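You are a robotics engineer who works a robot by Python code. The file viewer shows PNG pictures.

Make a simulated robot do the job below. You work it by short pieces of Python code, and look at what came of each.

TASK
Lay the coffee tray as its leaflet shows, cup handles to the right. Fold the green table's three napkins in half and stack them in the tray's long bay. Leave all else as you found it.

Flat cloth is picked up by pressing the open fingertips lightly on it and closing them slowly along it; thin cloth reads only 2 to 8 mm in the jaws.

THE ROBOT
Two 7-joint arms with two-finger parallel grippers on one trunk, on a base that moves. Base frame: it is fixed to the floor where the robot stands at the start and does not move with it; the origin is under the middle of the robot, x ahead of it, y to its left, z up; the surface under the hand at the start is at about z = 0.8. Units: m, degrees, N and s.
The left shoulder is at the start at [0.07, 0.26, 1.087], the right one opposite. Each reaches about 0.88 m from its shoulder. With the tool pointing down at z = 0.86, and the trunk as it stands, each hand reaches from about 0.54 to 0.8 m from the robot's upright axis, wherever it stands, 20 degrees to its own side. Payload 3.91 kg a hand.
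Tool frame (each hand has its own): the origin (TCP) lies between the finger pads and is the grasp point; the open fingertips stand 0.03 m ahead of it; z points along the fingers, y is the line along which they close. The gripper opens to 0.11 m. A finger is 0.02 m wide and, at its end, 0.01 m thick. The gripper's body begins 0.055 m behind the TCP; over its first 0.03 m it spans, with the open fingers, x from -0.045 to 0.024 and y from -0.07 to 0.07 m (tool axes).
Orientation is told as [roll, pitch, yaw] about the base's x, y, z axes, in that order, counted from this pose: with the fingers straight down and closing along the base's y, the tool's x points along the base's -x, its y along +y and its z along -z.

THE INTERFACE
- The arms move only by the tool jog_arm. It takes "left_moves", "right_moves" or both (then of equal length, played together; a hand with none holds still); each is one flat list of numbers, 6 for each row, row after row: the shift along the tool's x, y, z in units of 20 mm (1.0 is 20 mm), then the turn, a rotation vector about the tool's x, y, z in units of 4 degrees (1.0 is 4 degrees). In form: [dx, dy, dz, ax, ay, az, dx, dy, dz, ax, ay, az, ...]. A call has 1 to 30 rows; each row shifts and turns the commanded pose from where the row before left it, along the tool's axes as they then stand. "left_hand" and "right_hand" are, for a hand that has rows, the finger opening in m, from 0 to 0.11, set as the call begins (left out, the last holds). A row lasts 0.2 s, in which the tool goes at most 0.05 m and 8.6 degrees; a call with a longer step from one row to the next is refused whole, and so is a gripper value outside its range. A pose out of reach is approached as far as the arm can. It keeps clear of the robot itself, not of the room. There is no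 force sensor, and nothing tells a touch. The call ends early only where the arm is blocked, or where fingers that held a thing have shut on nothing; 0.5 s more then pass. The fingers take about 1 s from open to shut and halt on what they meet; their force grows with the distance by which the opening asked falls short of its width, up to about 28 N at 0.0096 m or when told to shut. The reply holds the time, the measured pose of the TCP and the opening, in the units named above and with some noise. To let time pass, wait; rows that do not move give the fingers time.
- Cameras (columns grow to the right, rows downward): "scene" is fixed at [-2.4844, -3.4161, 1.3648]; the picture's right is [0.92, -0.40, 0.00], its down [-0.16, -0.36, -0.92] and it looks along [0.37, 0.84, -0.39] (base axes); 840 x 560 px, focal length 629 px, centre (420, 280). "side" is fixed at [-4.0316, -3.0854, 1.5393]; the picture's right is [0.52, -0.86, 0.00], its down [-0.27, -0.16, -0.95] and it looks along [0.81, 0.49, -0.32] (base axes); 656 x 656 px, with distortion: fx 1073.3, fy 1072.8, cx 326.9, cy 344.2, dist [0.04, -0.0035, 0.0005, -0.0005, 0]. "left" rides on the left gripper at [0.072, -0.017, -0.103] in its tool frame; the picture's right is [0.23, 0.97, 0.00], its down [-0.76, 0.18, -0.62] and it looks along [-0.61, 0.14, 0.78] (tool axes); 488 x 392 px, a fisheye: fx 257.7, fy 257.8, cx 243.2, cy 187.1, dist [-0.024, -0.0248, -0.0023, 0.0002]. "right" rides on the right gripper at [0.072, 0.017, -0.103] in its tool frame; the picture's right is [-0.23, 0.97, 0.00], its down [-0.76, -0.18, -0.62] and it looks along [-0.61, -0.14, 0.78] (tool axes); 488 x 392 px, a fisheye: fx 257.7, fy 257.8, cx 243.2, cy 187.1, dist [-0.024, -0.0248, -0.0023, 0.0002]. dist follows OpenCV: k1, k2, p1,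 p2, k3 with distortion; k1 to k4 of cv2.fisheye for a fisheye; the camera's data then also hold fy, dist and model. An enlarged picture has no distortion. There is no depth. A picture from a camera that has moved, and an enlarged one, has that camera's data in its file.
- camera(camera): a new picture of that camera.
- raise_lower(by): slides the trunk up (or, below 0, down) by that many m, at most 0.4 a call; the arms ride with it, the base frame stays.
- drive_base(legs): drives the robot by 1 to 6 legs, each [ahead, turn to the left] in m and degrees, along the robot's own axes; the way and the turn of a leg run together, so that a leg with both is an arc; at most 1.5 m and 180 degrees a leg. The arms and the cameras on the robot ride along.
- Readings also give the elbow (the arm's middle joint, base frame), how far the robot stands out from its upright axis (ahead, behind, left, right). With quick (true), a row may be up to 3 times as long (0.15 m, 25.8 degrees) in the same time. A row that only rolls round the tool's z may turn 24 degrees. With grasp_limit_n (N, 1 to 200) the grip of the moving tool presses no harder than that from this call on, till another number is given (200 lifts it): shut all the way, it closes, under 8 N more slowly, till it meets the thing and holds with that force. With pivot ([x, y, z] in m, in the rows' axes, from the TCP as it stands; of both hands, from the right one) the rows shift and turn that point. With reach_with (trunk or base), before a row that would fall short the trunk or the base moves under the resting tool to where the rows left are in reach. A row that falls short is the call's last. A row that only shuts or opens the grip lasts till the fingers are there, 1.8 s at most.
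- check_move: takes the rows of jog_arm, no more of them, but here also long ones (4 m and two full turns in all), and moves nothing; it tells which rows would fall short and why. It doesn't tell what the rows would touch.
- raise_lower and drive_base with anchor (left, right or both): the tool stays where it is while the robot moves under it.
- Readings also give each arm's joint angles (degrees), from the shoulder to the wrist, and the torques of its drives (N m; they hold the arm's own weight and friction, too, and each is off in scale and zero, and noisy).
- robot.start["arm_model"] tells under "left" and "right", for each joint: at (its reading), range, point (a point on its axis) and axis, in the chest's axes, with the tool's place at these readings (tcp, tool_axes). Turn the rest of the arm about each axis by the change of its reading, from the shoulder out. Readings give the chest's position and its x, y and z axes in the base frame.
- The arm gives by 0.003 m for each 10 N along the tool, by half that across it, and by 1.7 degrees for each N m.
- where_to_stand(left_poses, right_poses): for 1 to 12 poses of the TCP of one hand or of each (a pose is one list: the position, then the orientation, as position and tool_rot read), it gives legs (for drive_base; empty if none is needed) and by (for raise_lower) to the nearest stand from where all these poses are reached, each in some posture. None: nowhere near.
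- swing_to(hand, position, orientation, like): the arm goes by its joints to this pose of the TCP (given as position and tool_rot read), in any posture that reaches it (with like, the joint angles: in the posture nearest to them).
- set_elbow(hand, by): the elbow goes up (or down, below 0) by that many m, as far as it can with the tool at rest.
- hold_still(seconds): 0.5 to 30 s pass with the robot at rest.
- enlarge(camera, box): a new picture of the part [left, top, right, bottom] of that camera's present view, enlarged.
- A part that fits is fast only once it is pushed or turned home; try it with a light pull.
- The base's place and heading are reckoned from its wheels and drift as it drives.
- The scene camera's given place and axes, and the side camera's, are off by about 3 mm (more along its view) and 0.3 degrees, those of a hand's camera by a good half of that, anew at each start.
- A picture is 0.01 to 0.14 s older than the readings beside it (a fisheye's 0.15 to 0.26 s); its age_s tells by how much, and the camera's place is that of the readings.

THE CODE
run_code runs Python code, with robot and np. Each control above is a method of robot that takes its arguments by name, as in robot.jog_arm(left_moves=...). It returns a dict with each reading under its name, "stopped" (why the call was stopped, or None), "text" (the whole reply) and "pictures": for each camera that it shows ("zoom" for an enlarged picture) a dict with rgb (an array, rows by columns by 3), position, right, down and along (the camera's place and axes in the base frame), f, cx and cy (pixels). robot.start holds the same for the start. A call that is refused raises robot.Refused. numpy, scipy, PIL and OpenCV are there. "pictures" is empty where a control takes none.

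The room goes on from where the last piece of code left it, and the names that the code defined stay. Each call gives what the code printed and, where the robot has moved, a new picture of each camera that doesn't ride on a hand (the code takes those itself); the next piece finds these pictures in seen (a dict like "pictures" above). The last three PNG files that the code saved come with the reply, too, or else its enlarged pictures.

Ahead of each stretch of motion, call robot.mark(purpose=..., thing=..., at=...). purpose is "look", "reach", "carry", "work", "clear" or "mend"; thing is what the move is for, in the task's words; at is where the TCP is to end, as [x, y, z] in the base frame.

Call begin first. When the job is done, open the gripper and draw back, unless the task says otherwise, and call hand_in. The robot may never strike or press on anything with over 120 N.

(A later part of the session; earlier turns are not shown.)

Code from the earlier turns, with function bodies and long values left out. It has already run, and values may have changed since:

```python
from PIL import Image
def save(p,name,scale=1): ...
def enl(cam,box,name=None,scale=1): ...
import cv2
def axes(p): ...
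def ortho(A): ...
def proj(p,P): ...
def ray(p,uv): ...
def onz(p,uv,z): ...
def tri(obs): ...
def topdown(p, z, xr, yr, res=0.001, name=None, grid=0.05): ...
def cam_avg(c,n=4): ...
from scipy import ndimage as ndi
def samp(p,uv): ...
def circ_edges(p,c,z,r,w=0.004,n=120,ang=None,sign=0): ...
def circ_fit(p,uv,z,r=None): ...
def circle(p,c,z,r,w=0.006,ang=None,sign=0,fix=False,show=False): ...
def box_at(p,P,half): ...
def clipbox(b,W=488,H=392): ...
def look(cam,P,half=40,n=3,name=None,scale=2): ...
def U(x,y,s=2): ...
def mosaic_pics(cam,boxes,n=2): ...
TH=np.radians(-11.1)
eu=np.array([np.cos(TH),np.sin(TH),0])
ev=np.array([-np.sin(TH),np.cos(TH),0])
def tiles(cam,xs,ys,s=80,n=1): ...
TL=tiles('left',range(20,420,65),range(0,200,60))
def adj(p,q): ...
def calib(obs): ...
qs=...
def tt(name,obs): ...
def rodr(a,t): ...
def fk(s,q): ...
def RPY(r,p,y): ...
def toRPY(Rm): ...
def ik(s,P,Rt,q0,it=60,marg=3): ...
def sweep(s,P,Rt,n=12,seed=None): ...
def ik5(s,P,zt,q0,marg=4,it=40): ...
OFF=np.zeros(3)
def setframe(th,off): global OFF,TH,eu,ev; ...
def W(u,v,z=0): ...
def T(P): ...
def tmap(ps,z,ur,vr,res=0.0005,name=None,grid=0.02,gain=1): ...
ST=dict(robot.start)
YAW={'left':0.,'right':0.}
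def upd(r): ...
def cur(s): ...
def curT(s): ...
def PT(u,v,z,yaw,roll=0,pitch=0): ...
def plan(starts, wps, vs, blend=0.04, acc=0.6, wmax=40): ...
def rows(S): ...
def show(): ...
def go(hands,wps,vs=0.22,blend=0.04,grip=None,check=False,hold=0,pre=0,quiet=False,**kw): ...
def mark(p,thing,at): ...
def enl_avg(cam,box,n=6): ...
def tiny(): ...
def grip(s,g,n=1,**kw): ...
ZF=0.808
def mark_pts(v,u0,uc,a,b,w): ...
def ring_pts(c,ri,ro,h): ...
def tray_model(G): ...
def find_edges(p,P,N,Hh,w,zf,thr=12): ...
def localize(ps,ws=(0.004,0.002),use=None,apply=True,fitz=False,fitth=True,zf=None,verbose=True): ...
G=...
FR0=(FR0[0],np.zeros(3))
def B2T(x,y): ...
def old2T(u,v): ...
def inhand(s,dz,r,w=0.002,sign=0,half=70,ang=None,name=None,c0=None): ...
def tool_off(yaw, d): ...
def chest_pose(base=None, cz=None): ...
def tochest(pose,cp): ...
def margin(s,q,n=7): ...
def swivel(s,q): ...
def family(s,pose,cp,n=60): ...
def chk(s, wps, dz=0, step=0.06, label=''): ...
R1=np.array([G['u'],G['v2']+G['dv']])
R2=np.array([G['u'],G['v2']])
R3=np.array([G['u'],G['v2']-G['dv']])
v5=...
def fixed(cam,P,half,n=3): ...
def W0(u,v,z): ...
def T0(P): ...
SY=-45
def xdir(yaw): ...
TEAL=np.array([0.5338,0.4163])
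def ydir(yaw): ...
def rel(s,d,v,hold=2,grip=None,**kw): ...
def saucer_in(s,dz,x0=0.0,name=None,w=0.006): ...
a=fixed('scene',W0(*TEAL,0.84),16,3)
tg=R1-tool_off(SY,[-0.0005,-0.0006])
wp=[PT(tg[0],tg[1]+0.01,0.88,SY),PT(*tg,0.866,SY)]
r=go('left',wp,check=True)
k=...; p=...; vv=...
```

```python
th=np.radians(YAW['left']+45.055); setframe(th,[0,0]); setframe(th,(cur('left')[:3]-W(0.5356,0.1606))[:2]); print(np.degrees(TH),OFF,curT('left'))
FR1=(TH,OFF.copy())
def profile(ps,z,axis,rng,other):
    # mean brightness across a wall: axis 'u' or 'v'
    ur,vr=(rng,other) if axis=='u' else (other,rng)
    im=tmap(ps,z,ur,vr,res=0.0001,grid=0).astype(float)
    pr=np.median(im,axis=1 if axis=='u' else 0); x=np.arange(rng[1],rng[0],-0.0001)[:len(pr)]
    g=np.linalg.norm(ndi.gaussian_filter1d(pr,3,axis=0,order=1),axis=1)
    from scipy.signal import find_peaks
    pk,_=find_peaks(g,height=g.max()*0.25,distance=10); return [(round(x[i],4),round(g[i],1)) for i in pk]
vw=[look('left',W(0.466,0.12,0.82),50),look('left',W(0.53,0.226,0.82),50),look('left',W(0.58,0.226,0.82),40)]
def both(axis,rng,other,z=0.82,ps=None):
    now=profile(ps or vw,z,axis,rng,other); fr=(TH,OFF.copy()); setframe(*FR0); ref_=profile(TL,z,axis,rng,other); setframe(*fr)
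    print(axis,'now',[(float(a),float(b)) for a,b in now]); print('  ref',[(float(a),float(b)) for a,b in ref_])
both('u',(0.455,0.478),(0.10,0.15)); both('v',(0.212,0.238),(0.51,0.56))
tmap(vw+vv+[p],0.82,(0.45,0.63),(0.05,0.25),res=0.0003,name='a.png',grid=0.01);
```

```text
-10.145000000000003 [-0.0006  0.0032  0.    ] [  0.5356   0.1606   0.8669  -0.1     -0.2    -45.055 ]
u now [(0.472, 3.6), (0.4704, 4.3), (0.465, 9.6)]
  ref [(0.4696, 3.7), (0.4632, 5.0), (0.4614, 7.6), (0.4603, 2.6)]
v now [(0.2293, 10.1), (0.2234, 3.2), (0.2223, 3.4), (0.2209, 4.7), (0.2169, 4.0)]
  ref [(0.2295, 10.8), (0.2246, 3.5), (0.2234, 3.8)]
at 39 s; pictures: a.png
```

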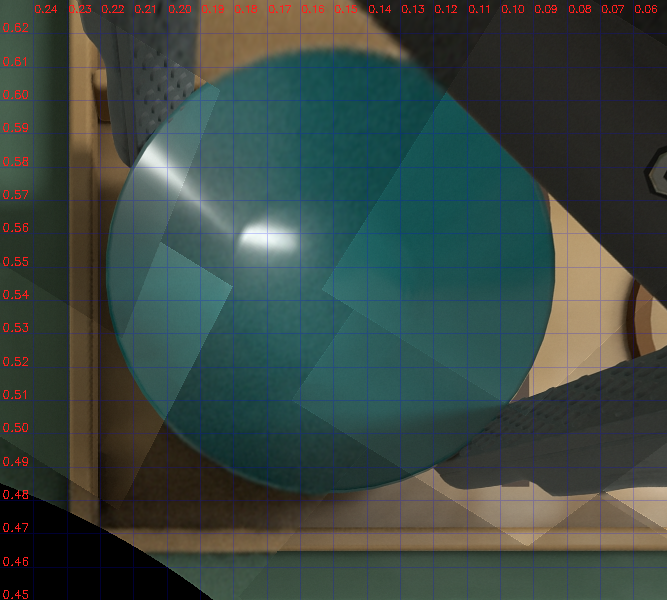

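```python
setframe(TH,(OFF+eu*0.0016-ev*0.0004)[:2])
tg=R1-tool_off(SY,[-0.0004,-0.0006])
go('left',[PT(*tg,0.855,SY),PT(*tg,0.8445,SY)],vs=[0.05,0.03],blend=0.004,hold=1,quiet=True); print(curT('left'))
d,P,k=saucer_in('left',-0.02)
a=fixed('side',W0(*R1,0.82),18,3); b=fixed('scene',W0(*R1,0.82),14,3)
Image.fromarray(np.hstack([a['rgb'][84:572,:],b['rgb'][36:524,150:700]]).astype(np.uint8)).save('a.png')
```

```text
[  0.5359   0.1606   0.8451  -0.3      0.2    -45.055 ]
circle z=0.8251 c=(0.5561, 0.0654) D=0.1102 med 0.00016 inl 0.77
  at [0.5354 0.1598] in tool [-0.0003 -0.0008  0.02  ]
at 41 s; pictures: scene, side, a.png
```

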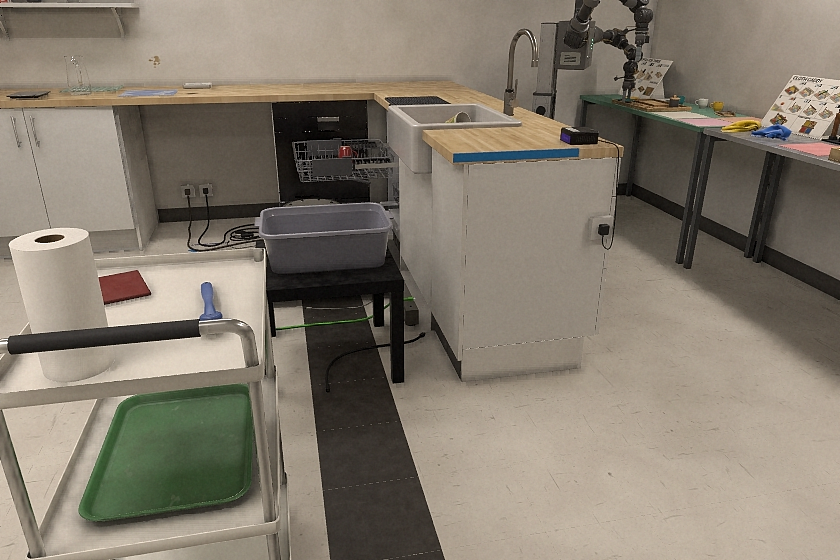

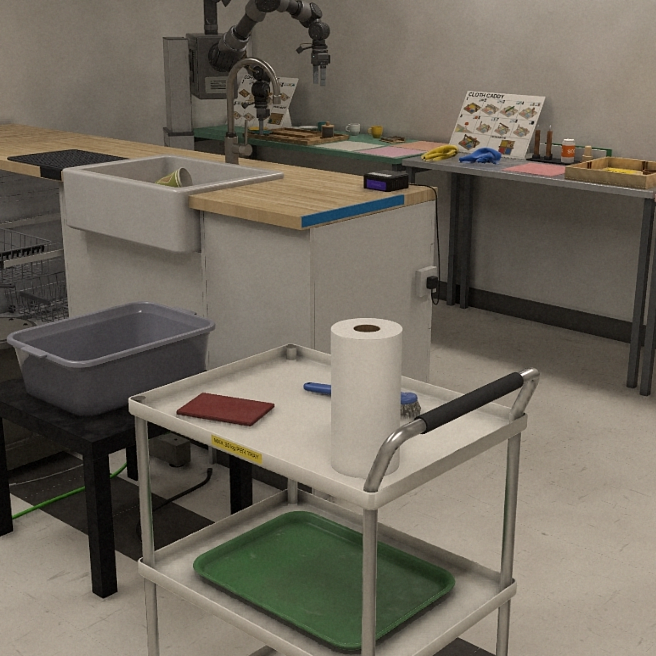

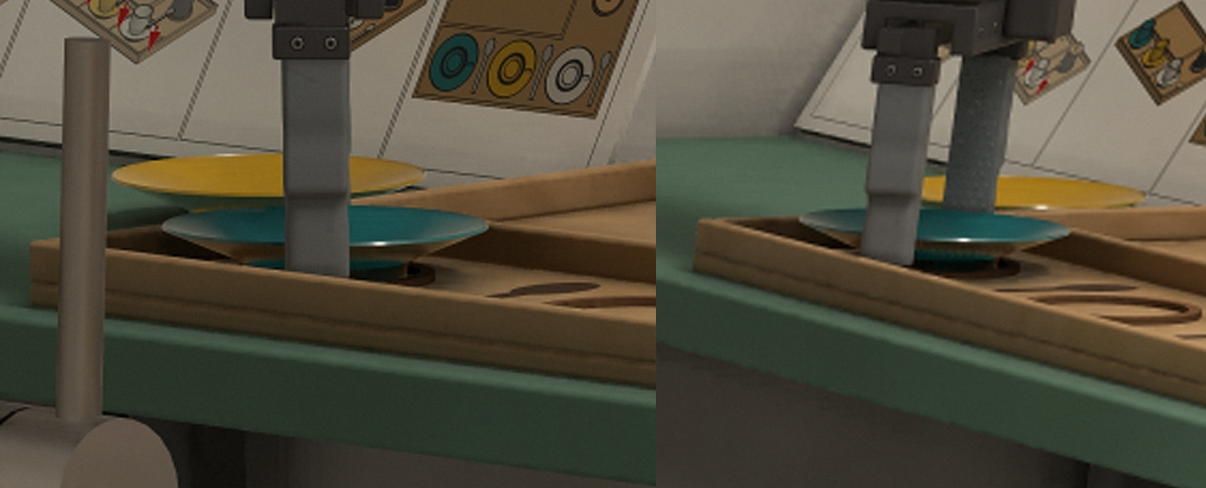

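```python
ct=curT('left')
mark('clear','teal saucer',W(ct[0],ct[1],0.875))
grip('left',0.11)
YEL=np.array([0.6668,0.3216]); pre=YEL+xdir(SY)*0.028
wp=[PT(ct[0],ct[1],0.885,SY),PT(*pre,0.885,SY),PT(*pre,0.865,SY)]
r=go('left',wp,check=True)
if 'every row' in r['text']:
    mark('reach','yellow saucer',W(*YEL,0.8365))
    go('left',wp,vs=[0.05,0.2,0.1],blend=[0.015,0.03,0],hold=2)
    d,P,k=saucer_in('left',0.8165-cur('left')[2],x0=-0.028)
    a=fixed('side',W0(*R1,0.82),18,3)
    Image.fromarray(np.hstack([a['rgb'][84:572,:],k['rgb']]).astype(np.uint8)).save('a.png')
```

```text
gap [0.1101] t 41.1 None
8 rows: every row is in reach
left T [  0.6462   0.3415   0.865    0.       0.1    -44.955 ] gap 0.1101 q [92.6, 83.5, -116.3, 90.1, -66.3, 0.2, 84.6]
right T [  0.1198  -0.6195   1.1615   0.1      0.     -33.055 ] gap 0.1101 q [-21.0, 137.6, 16.5, 112.0, -59.7, 35.3, 138.0]
t 43.8 base [0.002, -0.0002, -43.3] chest z 1.2367 stopped None
circle z=0.8165 c=(0.7140, 0.1994) D=0.1099 med 0.00024 inl 0.82
  at [0.6672 0.3195] in tool [-0.0305 -0.0007  0.0485]
at 44 s; pictures: scene, side, a.png
```

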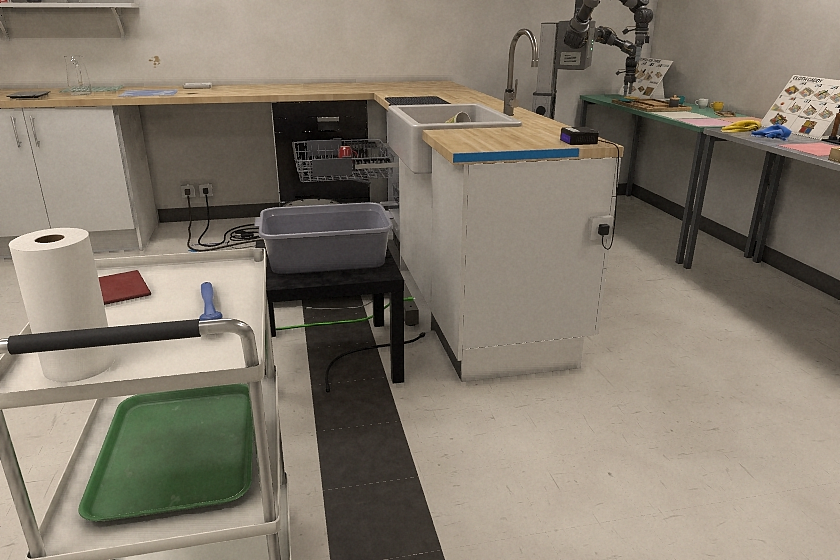

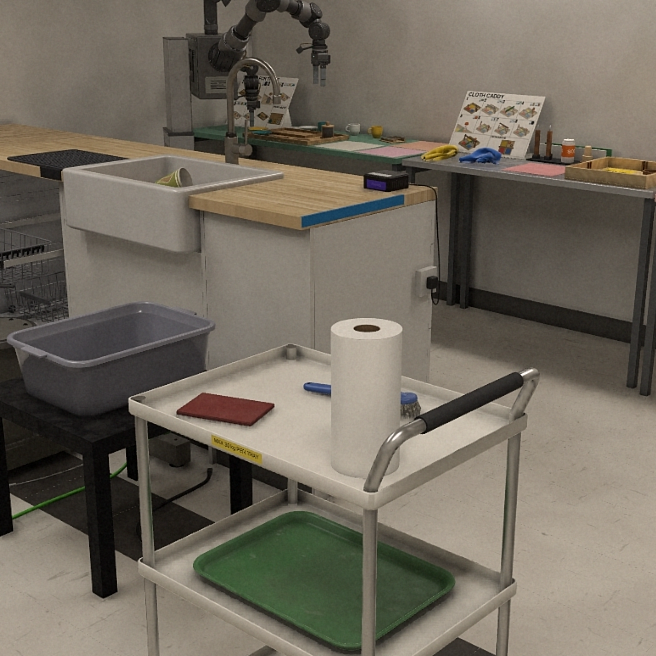

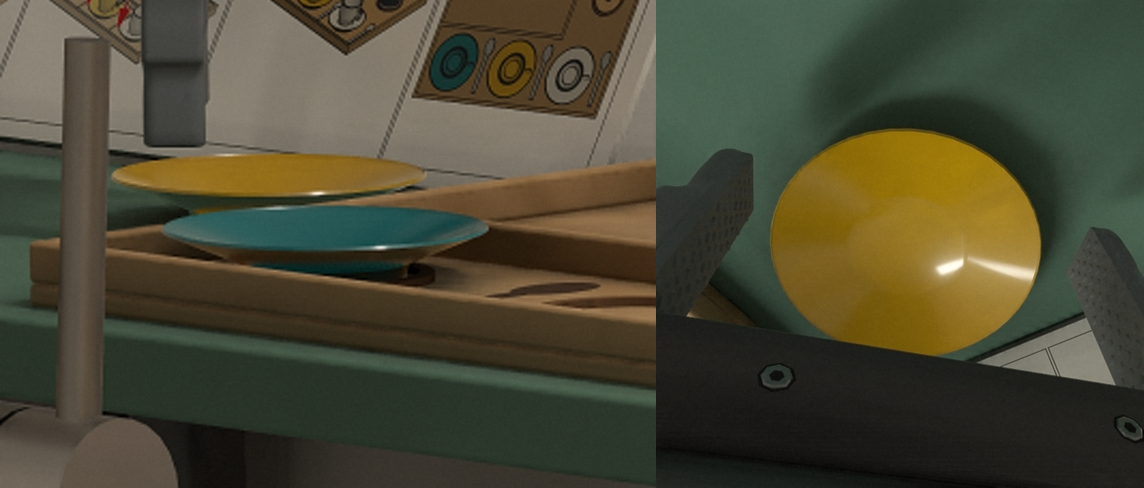

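```python
cen=P+ydir(SY)*0.0006+xdir(SY)*0.0004
go('left',[PT(*(cen+xdir(SY)*0.029),0.8365,SY),PT(*cen,0.8365,SY)],vs=[0.06,0.03],blend=0.006,hold=1,quiet=True); zpick=cur('left')[2]; print(curT('left'))
d,P2,k=saucer_in('left',-0.02,name='a.png')
if abs(d[0])<0.004:
    grip('left',0.0,grasp_limit_n=15)
    tg=R2-tool_off(SY,[d[0],-0.0006])
    wp=[PT(*cen,0.882,SY),PT(tg[0]+0.02,tg[1]+0.045,0.885,SY),PT(*tg,0.88,SY),PT(*tg,0.866,SY)]
    r=go('left',wp,check=True)
    if 'every row' in r['text'] and ST['left_finger_gap']>0.1:
        mark('carry','yellow saucer',W(*R2,0.844))
        go('left',wp,vs=[0.08,0.2,0.15,0.08],blend=[0.025,0.03,0.015,0],hold=2)
        d,P,k=saucer_in('left',-0.02)
        vw=[look('left',W(0.466,-0.03,0.82),50),look('left',W(0.535,-0.06,ZF),50),look('left',W(0.55,0.088,ZF),50),look('left',W(0.5,0.088,ZF),50),look('left',W(0.6,0.07,ZF),50)]
        both('u',(0.455,0.478),(-0.05,0.0),ps=vw)
        localize(vw,apply=False,fitth=False)
        tmap(vw+[cam_avg('left',1)],ZF,(0.44,0.66),(-0.14,0.2),res=0.0004,name='b.png')
```

```text
[  0.6671   0.3207   0.8369   0.       0.1    -44.855 ]
circle z=0.8169 c=(0.7137, 0.2005) D=0.1105 med 0.00011 inl 0.86
  at [0.6667 0.3204] in tool [ 0.     -0.0005  0.02  ]
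gap [0.1088] t 46.8 None
11 rows: every row is in reach
left T [  0.5361   0.0152   0.8658   0.       0.1    -44.855 ] gap 0.1088 q [87.5, 45.2, -110.5, 114.5, -70.4, -10.6, 145.9]
right T [  0.12    -0.619    1.1618   0.1      0.     -33.055 ] gap 0.1101 q [-21.1, 137.5, 16.5, 112.1, -59.6, 35.1, 138.1]
t 49.9 base [0.002, -0.0002, -43.3] chest z 1.2381 stopped None
circle z=0.8458 c=(0.5308, -0.0772) D=0.1106 med 0.00011 inl 0.81
  at [0.5357 0.0149] in tool [ 0.0001 -0.0005  0.02  ]
u now [(0.4704, 3.4), (0.4688, 6.1), (0.465, 3.0), (0.4634, 9.8)]
  ref [(0.4696, 2.3), (0.4681, 3.7), (0.4645, 3.7), (0.4632, 4.1), (0.4613, 7.0), (0.4599, 2.3)]
loc: shift [0.0003 0.0004] at [0.542 0.058] dth 0.00 zf 0.8080 n 128 med 0.00005 ids [103   0  15   0   0   8   0]
at 50 s; pictures: scene, side, a.png, b.png
```

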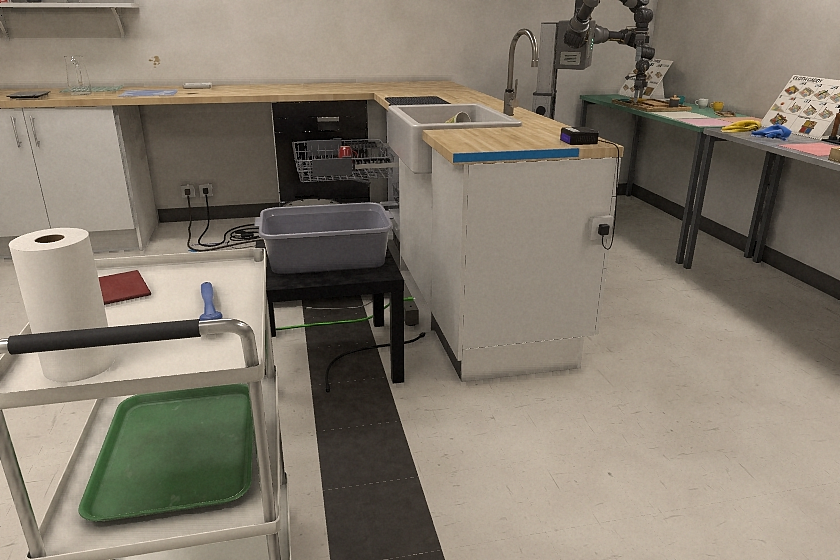

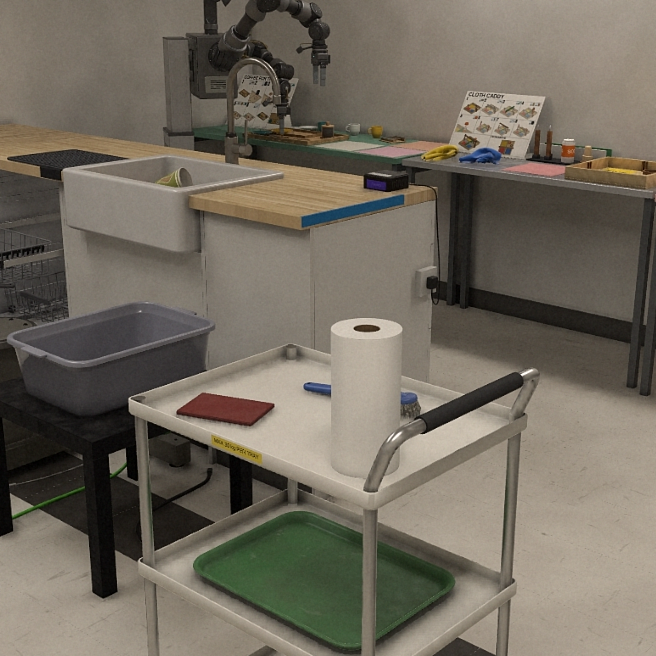

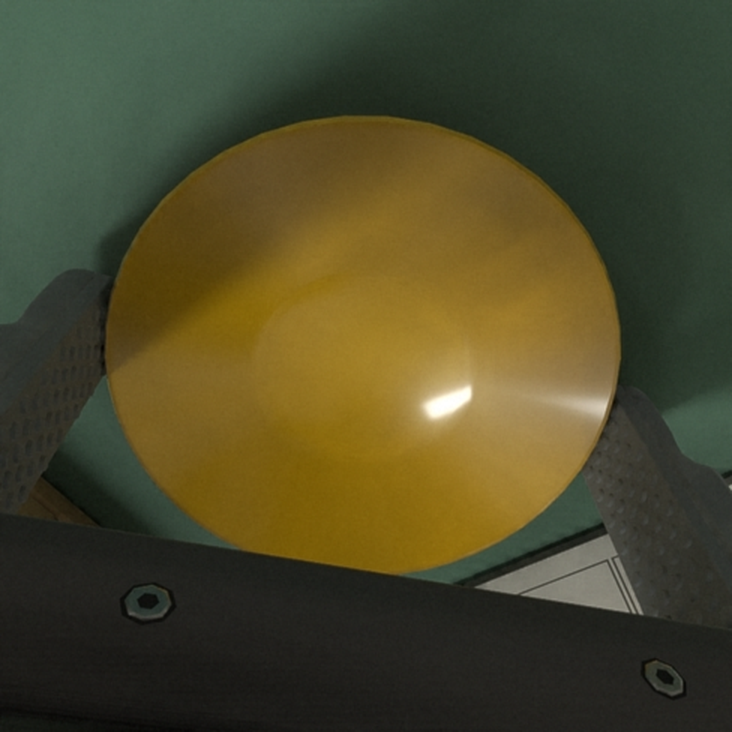

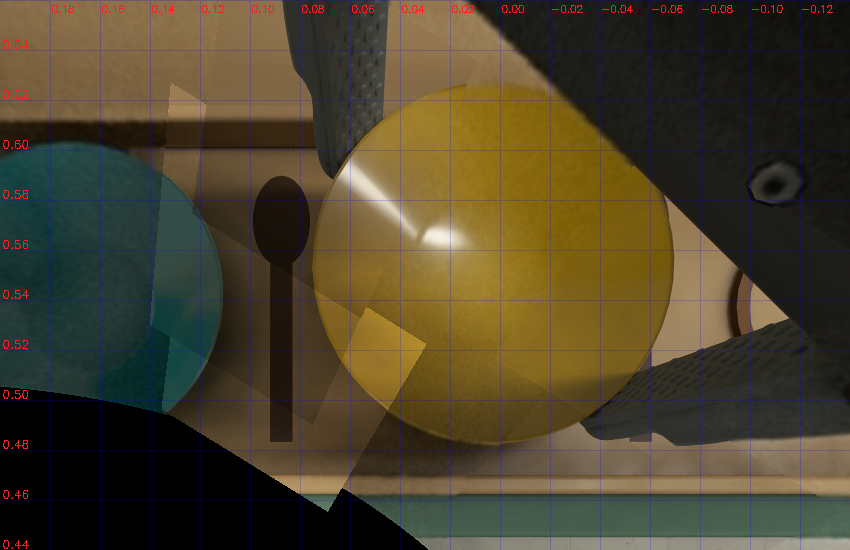

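```python
tg=R2+[0.0003,0.0004]-tool_off(SY,[0.0,-0.0005])
go('left',[PT(*tg,0.8442,SY)],vs=0.035,hold=1,quiet=True); print(curT('left'))
d,P,k=saucer_in('left',-0.02)
a=fixed('side',W0(*R2,0.82),18,3)
mark('clear','yellow saucer',W(*tg,0.94))
grip('left',0.11)
go('left',[PT(*tg,0.865,SY),PT(*tg,0.93,SY)],vs=[0.05,0.2],blend=0.005,hold=2)
b=fixed('side',W0(*R2,0.82),18,3)
Image.fromarray(np.hstack([a['rgb'][184:472,:],b['rgb'][184:472,:]]).astype(np.uint8)).save('a.png')
k=look('left',W(*R2,0.8245),80); q,_=circle(k,W(*R2)[:2],0.8245,0.055,w=0.004); print(T(q[:2]),R2)
k=look('left',W(*R1,0.8245),60); q,_=circle(k,W(*R1)[:2],0.8245,0.055,w=0.004); print(T(q[:2]),R1)
```

```text
[  0.5361   0.0158   0.8447   0.3     -0.3    -45.455 ]
circle z=0.8247 c=(0.5311, -0.0767) D=0.1107 med 0.00019 inl 0.87
  at [0.5359 0.0155] in tool [ 0.0001 -0.0005  0.02  ]
gap [0.1101] t 51.7 None
left T [  0.536    0.0172   0.9301  -0.4     -0.1    -45.355 ] gap 0.1101 q [98.4, 46.6, -112.2, 120.6, -72.8, -3.0, 150.0]
right T [  0.12    -0.6193   1.1616   0.1      0.     -33.055 ] gap 0.1101 q [-20.9, 137.7, 16.3, 112.0, -59.5, 35.3, 138.1]
t 53.2 base [0.002, -0.0002, -43.3] chest z 1.2367 stopped None
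circle z=0.8245 c=(0.5311, -0.0764) D=0.1098 med 0.00010 inl 0.97
[0.5358 0.0158] [0.5356 0.0152]
circle z=0.8245 c=(0.5554, 0.0670) D=0.1101 med 0.00015 inl 0.96
[0.5345 0.1612] [0.5356 0.1596]
at 53 s; pictures: scene, side, a.png
```

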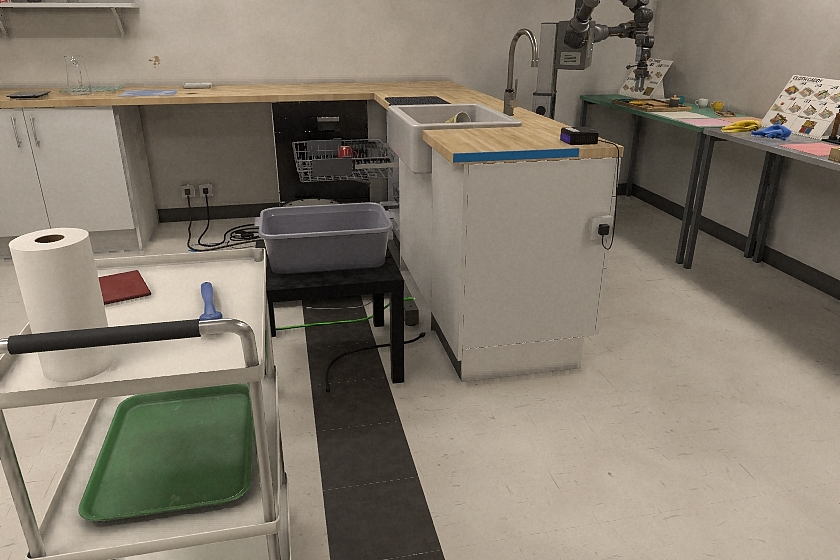

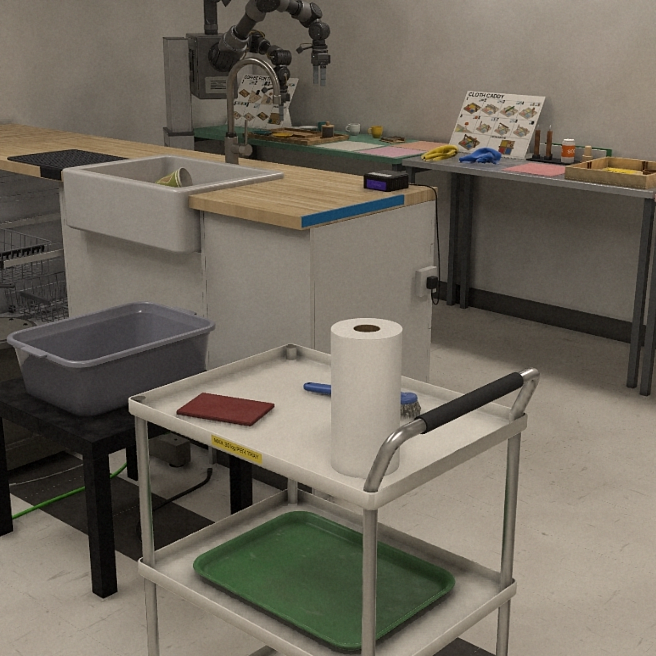

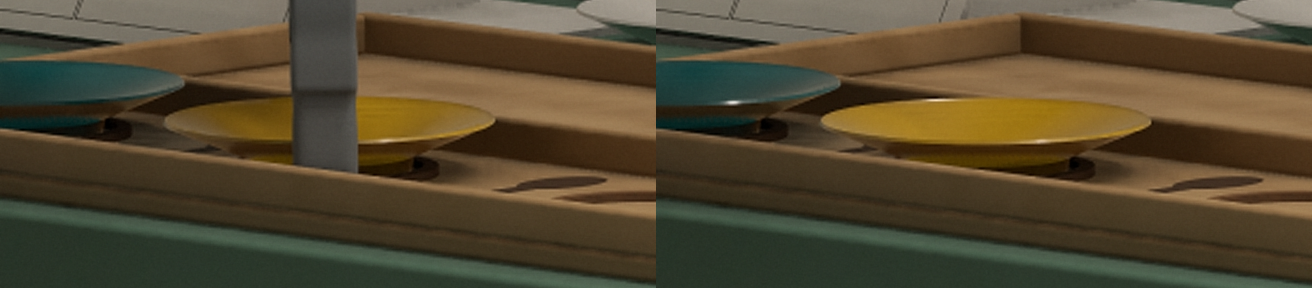

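```python
a=fixed('side',W0(0.85,0.24,0.95),55,4); b=fixed('scene',W0(0.85,0.24,0.95),45,4)
save(a,'a.png',1.5); save(b,'b.png',1.5); LFa,LFb=a,b
sc=adj(robot.camera(camera='scene')['pictures']['scene'],qs)
c=adj(enl_avg('scene',[560,110,740,290],2),qs); im=c['rgb'].astype(np.uint8).copy()
for u in(0.2,0.4,0.6):
    for v in(0.2,0,-0.2,-0.4,-0.6):
        x,y=proj(c,W0(u,v,0)); cv2.circle(im,(int(x),int(y)),3,(255,0,0),-1)
Image.fromarray(im).save('c.png')
```

```text
at 53 s; pictures: a.png, b.png, c.png
```

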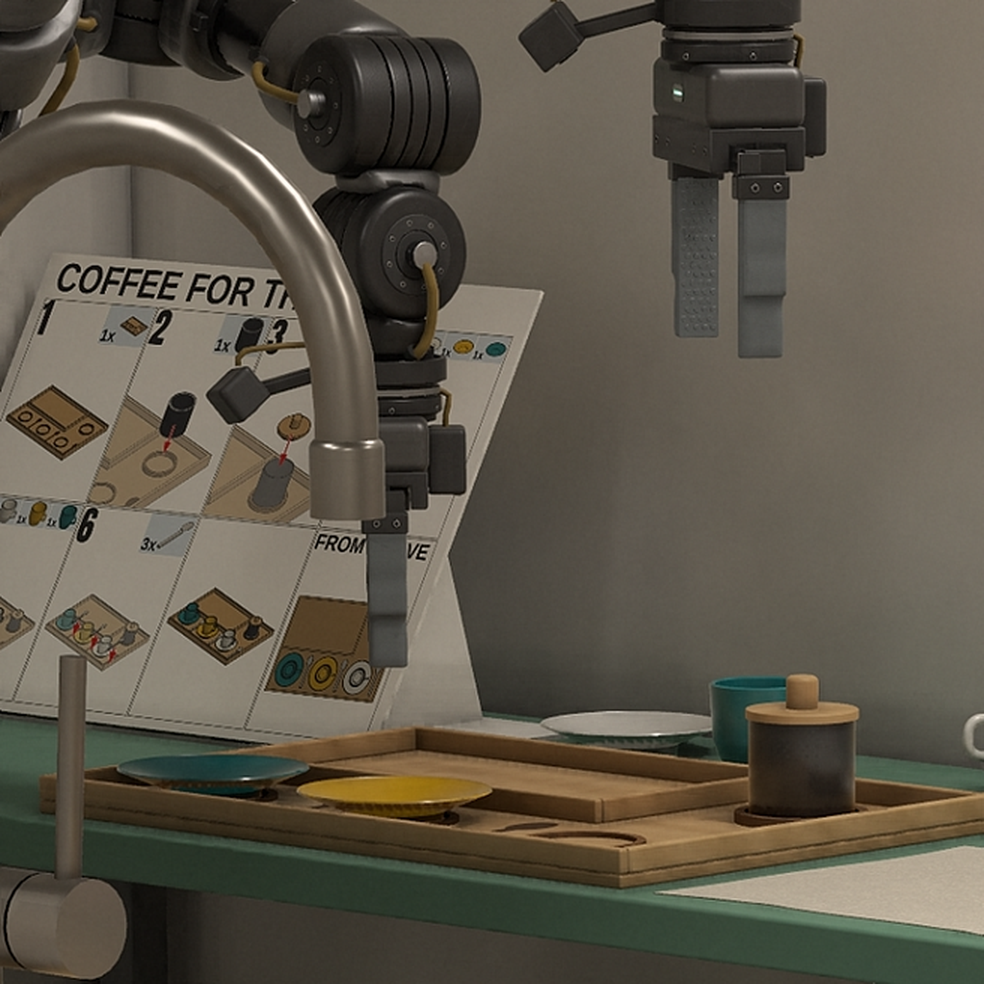

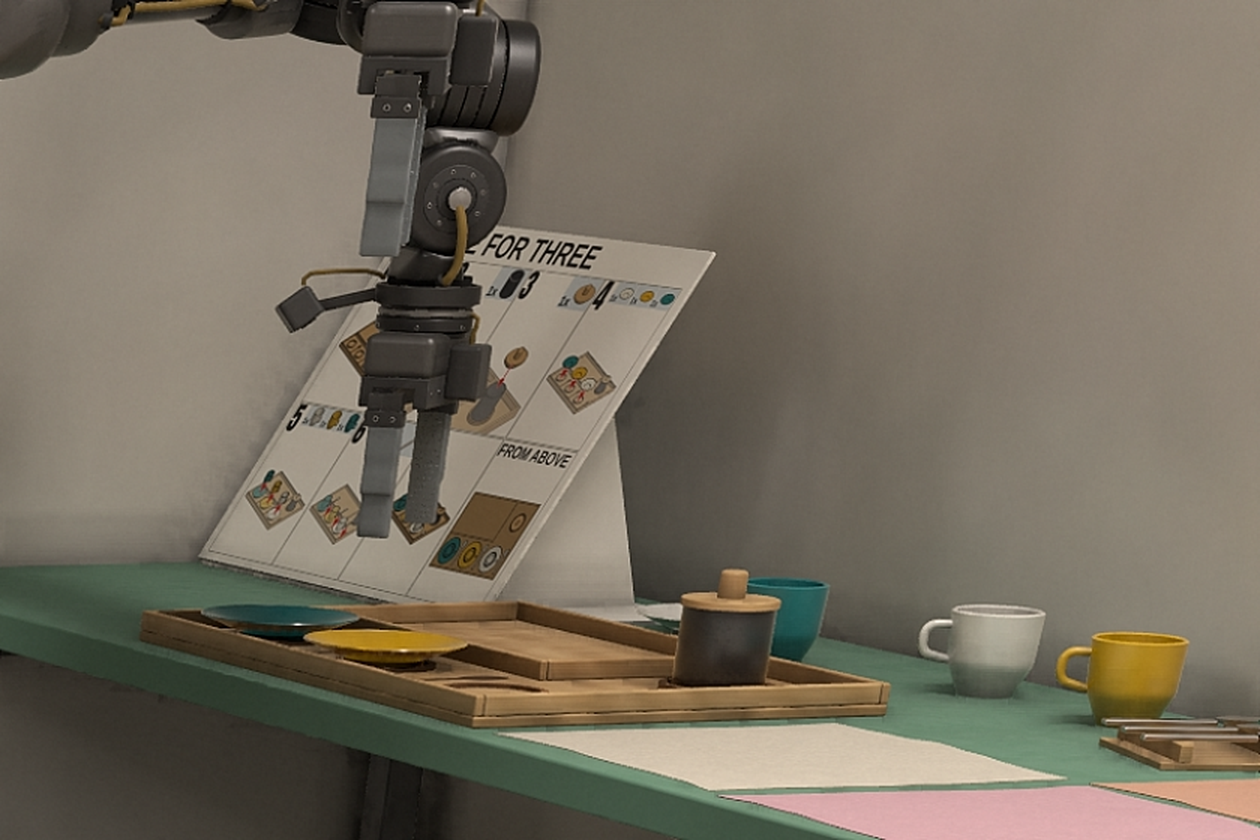

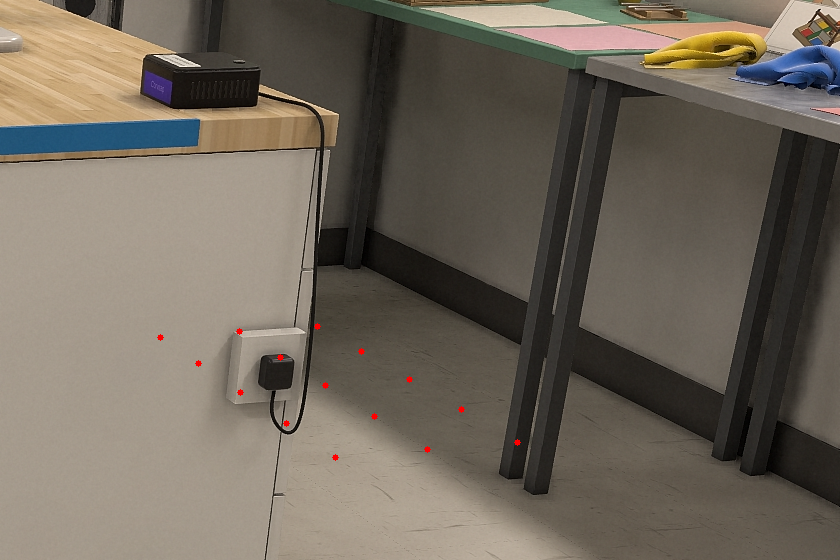

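```python
for nm,pa,pb in(('top right',(543,290),(715,252)),('easel foot',(483,718),(636,607)),('top left',(52,254),None)):
    if pb: X,e=tri([(LFa,U(*pa,1.5)),(LFb,U(*pb,1.5))]); print(nm,T0(X),e)
print('baseboard',T0(onz(c,np.array([470.,319]),0)),T0(onz(c,np.array([680.,428]),0)))
tmap([v5[2],v5[1]],0.803,(0.74,1.02),(0.0,0.32),res=0.0005,name='a.png')
def base_now():
    x,y,h=ST['robot x, y, heading']; pc=T(np.array(ST['chest position'])); return (pc[0],pc[1],np.degrees(np.arctan2(ST['chest axes'][0][1],ST['chest axes'][0][0])-TH))
print(base_now())
def emu(poses,base,cz):
    # poses given for a future stand -> poses for the present stand
    b0=base_now(); out=[]
    for p in poses:
        t=T(p[:3]); a=np.radians(b0[2]-base[2]); d=t[:2]-np.array(base[:2]); d=np.array([d[0]*np.cos(a)-d[1]*np.sin(a),d[0]*np.sin(a)+d[1]*np.cos(a)])
        out.append(np.r_[W(*(d+b0[:2]),t[2]-(cz-ST['chest position'][2])),p[3],p[4],p[5]+b0[2]-base[2]])
    return out
WS=np.array([0.890,0.1645]); CT=np.array([0.848,0.0215]); CW=np.array([0.903,-0.146]); CY=np.array([0.905,-0.293])
S2=(0.184,-0.12,-15)
seq=[PT(*WS,0.90,-45),PT(*WS,0.8365,-45),PT(*WS,0.89,-45),PT(0.6,-0.02,0.90,-45),PT(*R3,0.88,-45),PT(*R3,0.844,-45),PT(*R3,0.9,-45),PT(*CT,0.92,-121),PT(*CT,0.855,-121),PT(*CT,0.91,-121),PT(*R1,0.92,-270),PT(*R1,0.869,-270),PT(*R1,0.93,-270)]
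chk('left',emu(seq,S2,1.33))
for ps in (seq[1],seq[8],seq[10]):
    F=family('left',ps,chest_pose(S2,1.33),40)
    for row in F[np.unique(np.linspace(0,len(F)-1,6).astype(int))][2:]:
        pc,Rc=chest_pose(S2,1.33); pts=fk('left',row[1:8])[2]; print('   ',np.round(row).astype(int),'elbow',np.round(T(pc+Rc@pts[3]),2),'j5',np.round(T(pc+Rc@pts[4]),3))
    print()
```

```text
top right [0.8998 0.2436 1.0659] [array([ 0. , -0.2]), array([-0. ,  0.2])]
easel foot [0.9349 0.3296 0.8031] [array([-0. ,  0.8]), array([ 0.1, -0.7])]
baseboard [0.9884 0.1776 0.    ] [ 0.9724 -0.5974  0.    ]
(np.float64(-2.9098920277936184e-05), np.float64(-0.0026220385718136235), np.float64(-32.99511143271372))
 dz 0 rows of wps [1, 2, 3, 4, 5, 6, 7, 9, 10, 11, 14, 15, 16] : every row is in reach
    [ -4  68  23 -95  14 -67   8  53  12] elbow [0.67 0.14 1.19] j5 [0.888 0.154 1.103]
    [  22   77   28 -133   40  -45   26   88   14] elbow [0.68 0.18 1.23] j5 [0.867 0.14  1.097]
    [  25   72   28 -115   31  -57   18   73   27] elbow [0.67 0.17 1.21] j5 [0.879 0.143 1.1  ]
    [175  38  14  17  50 -15 -90 -37  25] elbow [0.58 0.15 1.06] j5 [0.813 0.175 1.027]

    [  47   78   24 -116   57  -58    6   22   26] elbow [0.69 0.15 1.24] j5 [0.841 0.016 1.122]
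    [  57   73   25 -101   53  -66   -2   14   18] elbow [0.68 0.15 1.22] j5 [0.85  0.023 1.122]
    [ 77  64  25 -74  47 -76 -20   1   8] elbow [0.66 0.16 1.18] j5 [0.862 0.044 1.118]
    [ 180   32    3    8   67  -14  -99 -100   16] elbow [0.54 0.08 1.03] j5 [0.776 0.049 1.032]

    [  36   92   56 -143  138  -50  -34  -96    4] elbow [0.62 0.35 1.32] j5 [0.579 0.164 1.174]
    [  54   66   64 -102  139  -74  -32  -94    5] elbow [0.57 0.39 1.25] j5 [0.577 0.162 1.176]
    [ 61  54  65 -86 139 -82 -32 -93   2] elbow [0.55 0.39 1.22] j5 [0.576 0.162 1.176]
    [ 61  54  65 -86 139 -82 -32 -93   2] elbow [0.55 0.39 1.22] j5 [0.576 0.162 1.176]
at 53 s; pictures: scene, side, a.png
```

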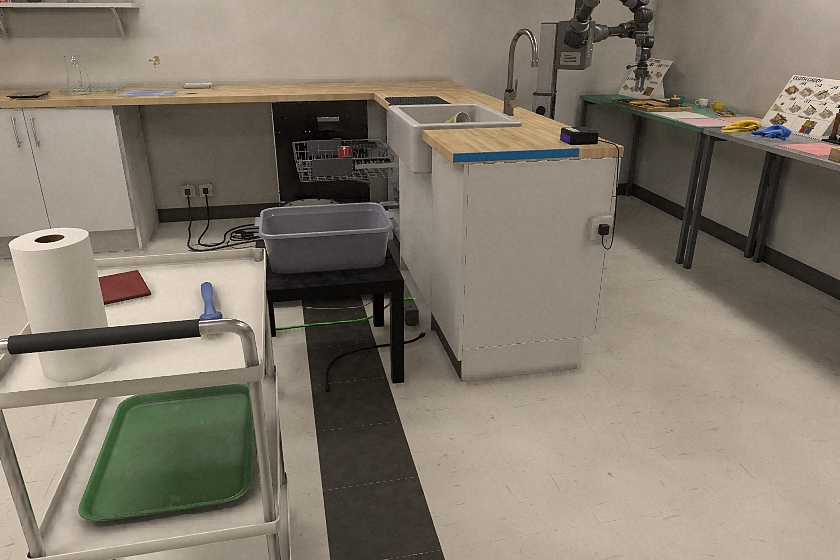

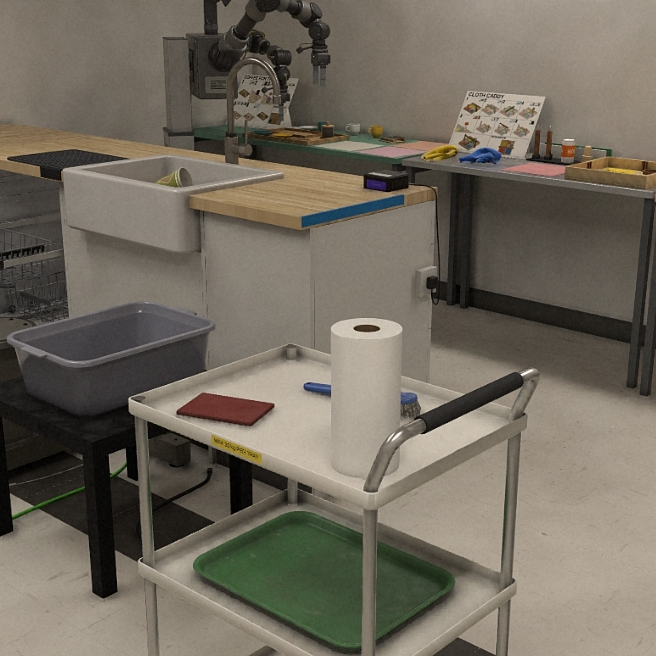

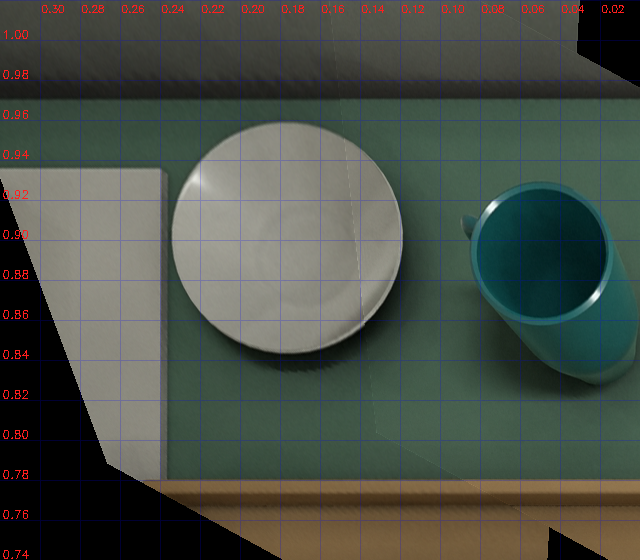

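```python
S3=(0.187,-0.118,25)
MK=[np.array([0.515,G['v2']+i*G['dv']+G['mv']]) for i in(1,0,-1)]
SP=[np.array([0.85,-0.396]),np.array([0.837,-0.432]),np.array([0.828,-0.465])]
for y0 in(0,15):
    seq=[PT(0.75,-0.3,1.05,y0),PT(*CW,0.92,y0),PT(*CW,0.855,y0),PT(*CW,0.98,y0),PT(0.66,-0.15,0.98,y0+60),PT(*R3,0.93,y0+110),PT(*R3,0.869,y0+110),PT(*R3,0.93,y0+110),PT(*CY,0.93,y0),PT(*CY,0.855,y0),PT(*CY,0.98,y0),PT(0.62,-0.05,0.98,y0+80),PT(*R2,0.92,y0+110),PT(*R2,0.869,y0+110),PT(*R2,0.96,y0+110)]
    chk('right',emu(seq,S3,1.33),label='cups')
for y0 in(-20,160):
    seq=[PT(0.75,-0.3,1.0,y0+20)]
    for sp,mk in zip(SP,MK): seq+=[PT(*sp,0.88,y0),PT(*sp,0.843,y0),PT(*sp,0.95,y0),PT(*mk,0.93,y0+20),PT(*mk,0.84,y0+20),PT(*mk,0.93,y0+20)]
    chk('right',emu(seq,S3,1.33),label='spoons')
```

```text
cups dz 0 rows of wps [1, 2, 3, 4, 5, 6, 7, 8, 10, 11, 12, 14, 15, 16, 17] : right hand would fall short: row 2, 3, 4, 5, 6, 7, 8, 9, 10, 11, 12, 13, 14, 15, 16, 17 (row 2: joint 1, 7 at its end (1 is at the shoulder); short by 0.178 m and 0.0 degrees; another posture of the arm reaches the last pose; with reach_with the robot looks for a place from which the rows are in reach)
cups dz 0 rows of wps [1, 2, 3, 4, 5, 6, 7, 8, 10, 11, 12, 14, 15, 16, 17] : right hand would fall short: row 2, 3, 4, 5, 6, 7, 8, 9, 10, 11, 12, 13, 14, 15, 16, 17 (row 2: joint 1, 2 at its end (1 is at the shoulder); short by 0.146 m and 0.0 degrees; another posture of the arm reaches the last pose; with reach_with the robot looks for a place from which the rows are in reach)
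Traceback (most recent call last):
  File "code48", line 11, in <module>
    chk('right',emu(seq,S3,1.33),label='spoons')
    ~~~^^^^^^^^^^^^^^^^^^^^^^^^^^^^^^^^^^^^^^^^^
  File "code25", line 10, in chk
    r=robot.check_move(**{s+'_moves':rows(np.array(S))}); print(label,'dz',dz,'rows of wps',lab,':',r['text']); return r
Refused: row 19 goes too far
at 53 s; pictures: scene, side
```

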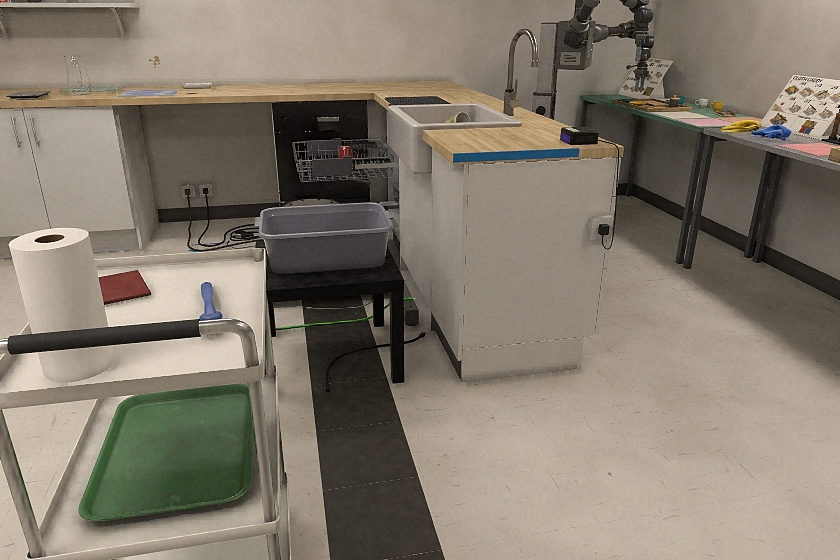

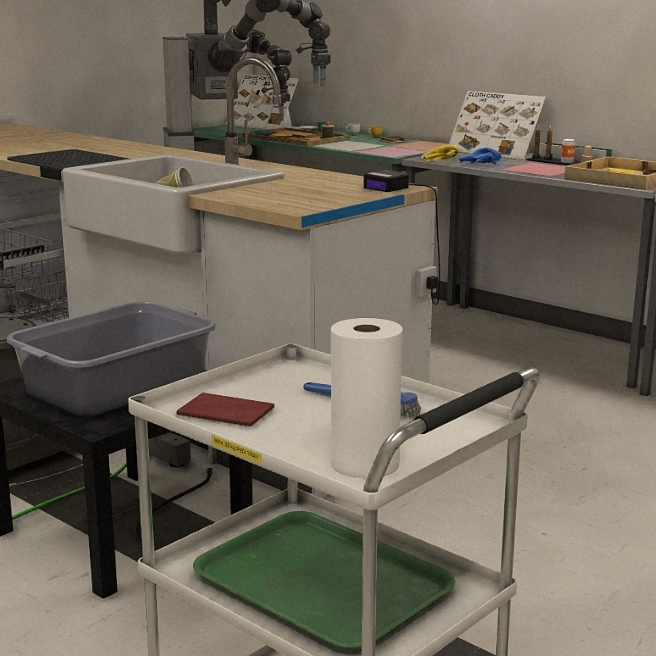

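```python
def mirror(poses):
    b0=base_now(); a=np.radians(b0[2]); f=np.array([np.cos(a),np.sin(a)]); l=np.array([-f[1],f[0]]); out=[]
    for p in poses:
        t=T(p[:3]); d=t[:2]-np.array(b0[:2]); d=f*(d@f)-l*(d@l); yr=p[5]-np.degrees(TH)-b0[2]
        out.append(PT(*(d+b0[:2]),t[2],b0[2]-yr))
    return out
for y0 in(0,15):
    seq=[PT(0.75,-0.3,1.05,y0+10),PT(*CW,0.92,y0),PT(*CW,0.855,y0),PT(*CW,0.98,y0),PT(0.66,-0.15,0.98,y0+60),PT(*R3,0.93,y0+110),PT(*R3,0.869,y0+110),PT(*R3,0.93,y0+110),PT(*CY,0.93,y0),PT(*CY,0.855,y0),PT(*CY,0.98,y0),PT(0.62,-0.05,0.98,y0+80),PT(*R2,0.92,y0+110),PT(*R2,0.869,y0+110),PT(*R2,0.96,y0+110)]
    chk('left',mirror(emu(seq,S3,1.33)),label='cups')
for y0 in(-20,160):
  for i,(sp,mk) in enumerate(zip(SP,MK)):
    seq=[PT(0.75,-0.3,1.0,y0+20),PT(*sp,0.88,y0),PT(*sp,0.843,y0),PT(*sp,0.95,y0),PT(*mk,0.93,y0+20),PT(*mk,0.84,y0+20),PT(*mk,0.93,y0+20)]
    chk('left',mirror(emu(seq,S3,1.33)),label='spoon %d yaw %d'%(i,y0))
```

```text
cups dz 0 rows of wps [1, 2, 3, 4, 5, 6, 7, 8, 10, 11, 12, 14, 15, 16, 17] : every row is in reach
cups dz 0 rows of wps [1, 2, 3, 4, 5, 6, 7, 8, 10, 11, 12, 14, 15, 16, 17] : every row is in reach
spoon 0 yaw -20 dz 0 rows of wps [1, 2, 3, 4, 5, 6, 7] : left hand would fall short: row 5, 6, 7 (row 5: joint 5, 7 at its end (1 is at the shoulder); short by 0.462 m and 16.0 degrees; another posture of the arm reaches the last pose; with reach_with the robot looks for a place from which the rows are in reach)
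spoon 1 yaw -20 dz 0 rows of wps [1, 2, 3, 4, 5, 6, 7] : left hand would fall short: row 5, 6, 7 (row 5: joint 5, 7 at its end (1 is at the shoulder); short by 0.356 m and 14.0 degrees; another posture of the arm reaches the last pose; with reach_with the robot looks for a place from which the rows are in reach)
spoon 2 yaw -20 dz 0 rows of wps [1, 2, 3, 4, 5, 6, 7] : left hand would fall short: row 5, 6, 7 (row 5: joint 7 at its end (1 is at the shoulder); short by 0.256 m and 12.0 degrees; another posture of the arm reaches the last pose; with reach_with the robot looks for a place from which the rows are in reach)
spoon 0 yaw 160 dz 0 rows of wps [3, 4, 5, 6, 7, 8, 9] : every row is in reach
spoon 1 yaw 160 dz 0 rows of wps [3, 4, 5, 6, 7, 8, 9] : every row is in reach
spoon 2 yaw 160 dz 0 rows of wps [3, 4, 5, 6, 7, 8, 9] : every row is in reach
at 53 s; pictures: scene, side
```

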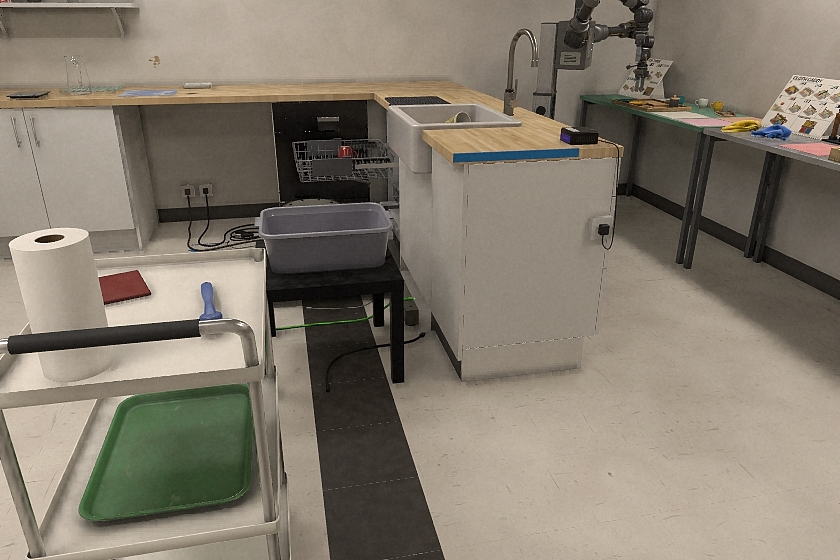

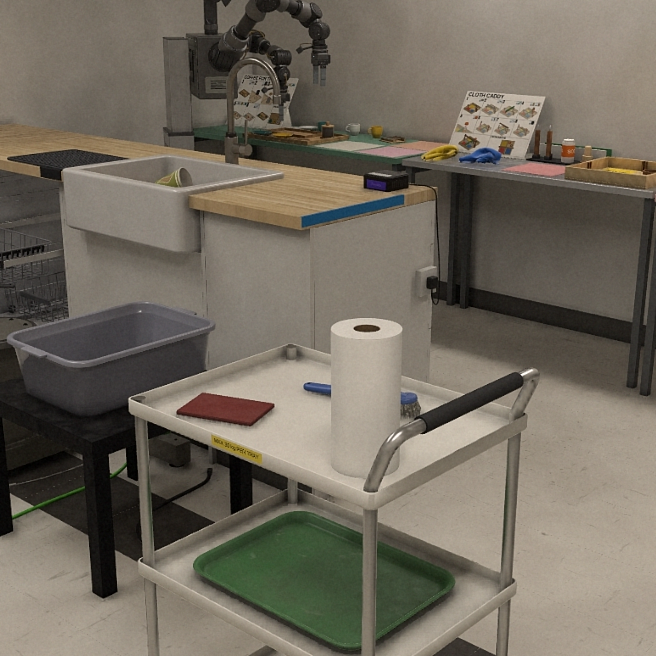

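```python
mark('reach','white saucer',W(*WS,0.8365))
upd(robot.raise_lower(by=0.093))
r=robot.drive_base(legs=[[0.16,0.0],[0.06,18.0]]); YAW['left']+=18; YAW['right']+=18; upd(r)
if r['stopped']: print(r['text'])
upd(robot.hold_still(seconds=0.5)); show(); print(base_now())
p=cam_avg('left',2); save(p,'a.png',1.5)
tmap([p],ZF,(0.50,0.98),(-0.3,0.36),res=0.0007,name='b.png',grid=0.02);
```

```text
left T [  0.6865   0.0743   1.0224  -0.4     -0.2    -27.255 ] gap 0.1101 q [98.5, 46.5, -112.5, 120.6, -72.6, -3.1, 150.0]
right T [  0.4897  -0.6603   1.2549   0.1      0.     -14.855 ] gap 0.1101 q [-21.1, 137.6, 16.6, 111.8, -59.8, 35.3, 137.9]
t 58.4 base [0.1611, -0.1388, -25.1] chest z 1.3297 stopped None
(np.float64(0.18281071808545862), np.float64(-0.1115192438495836), np.float64(-14.833819978566583))
at 58 s; pictures: scene, side, a.png, b.png
```

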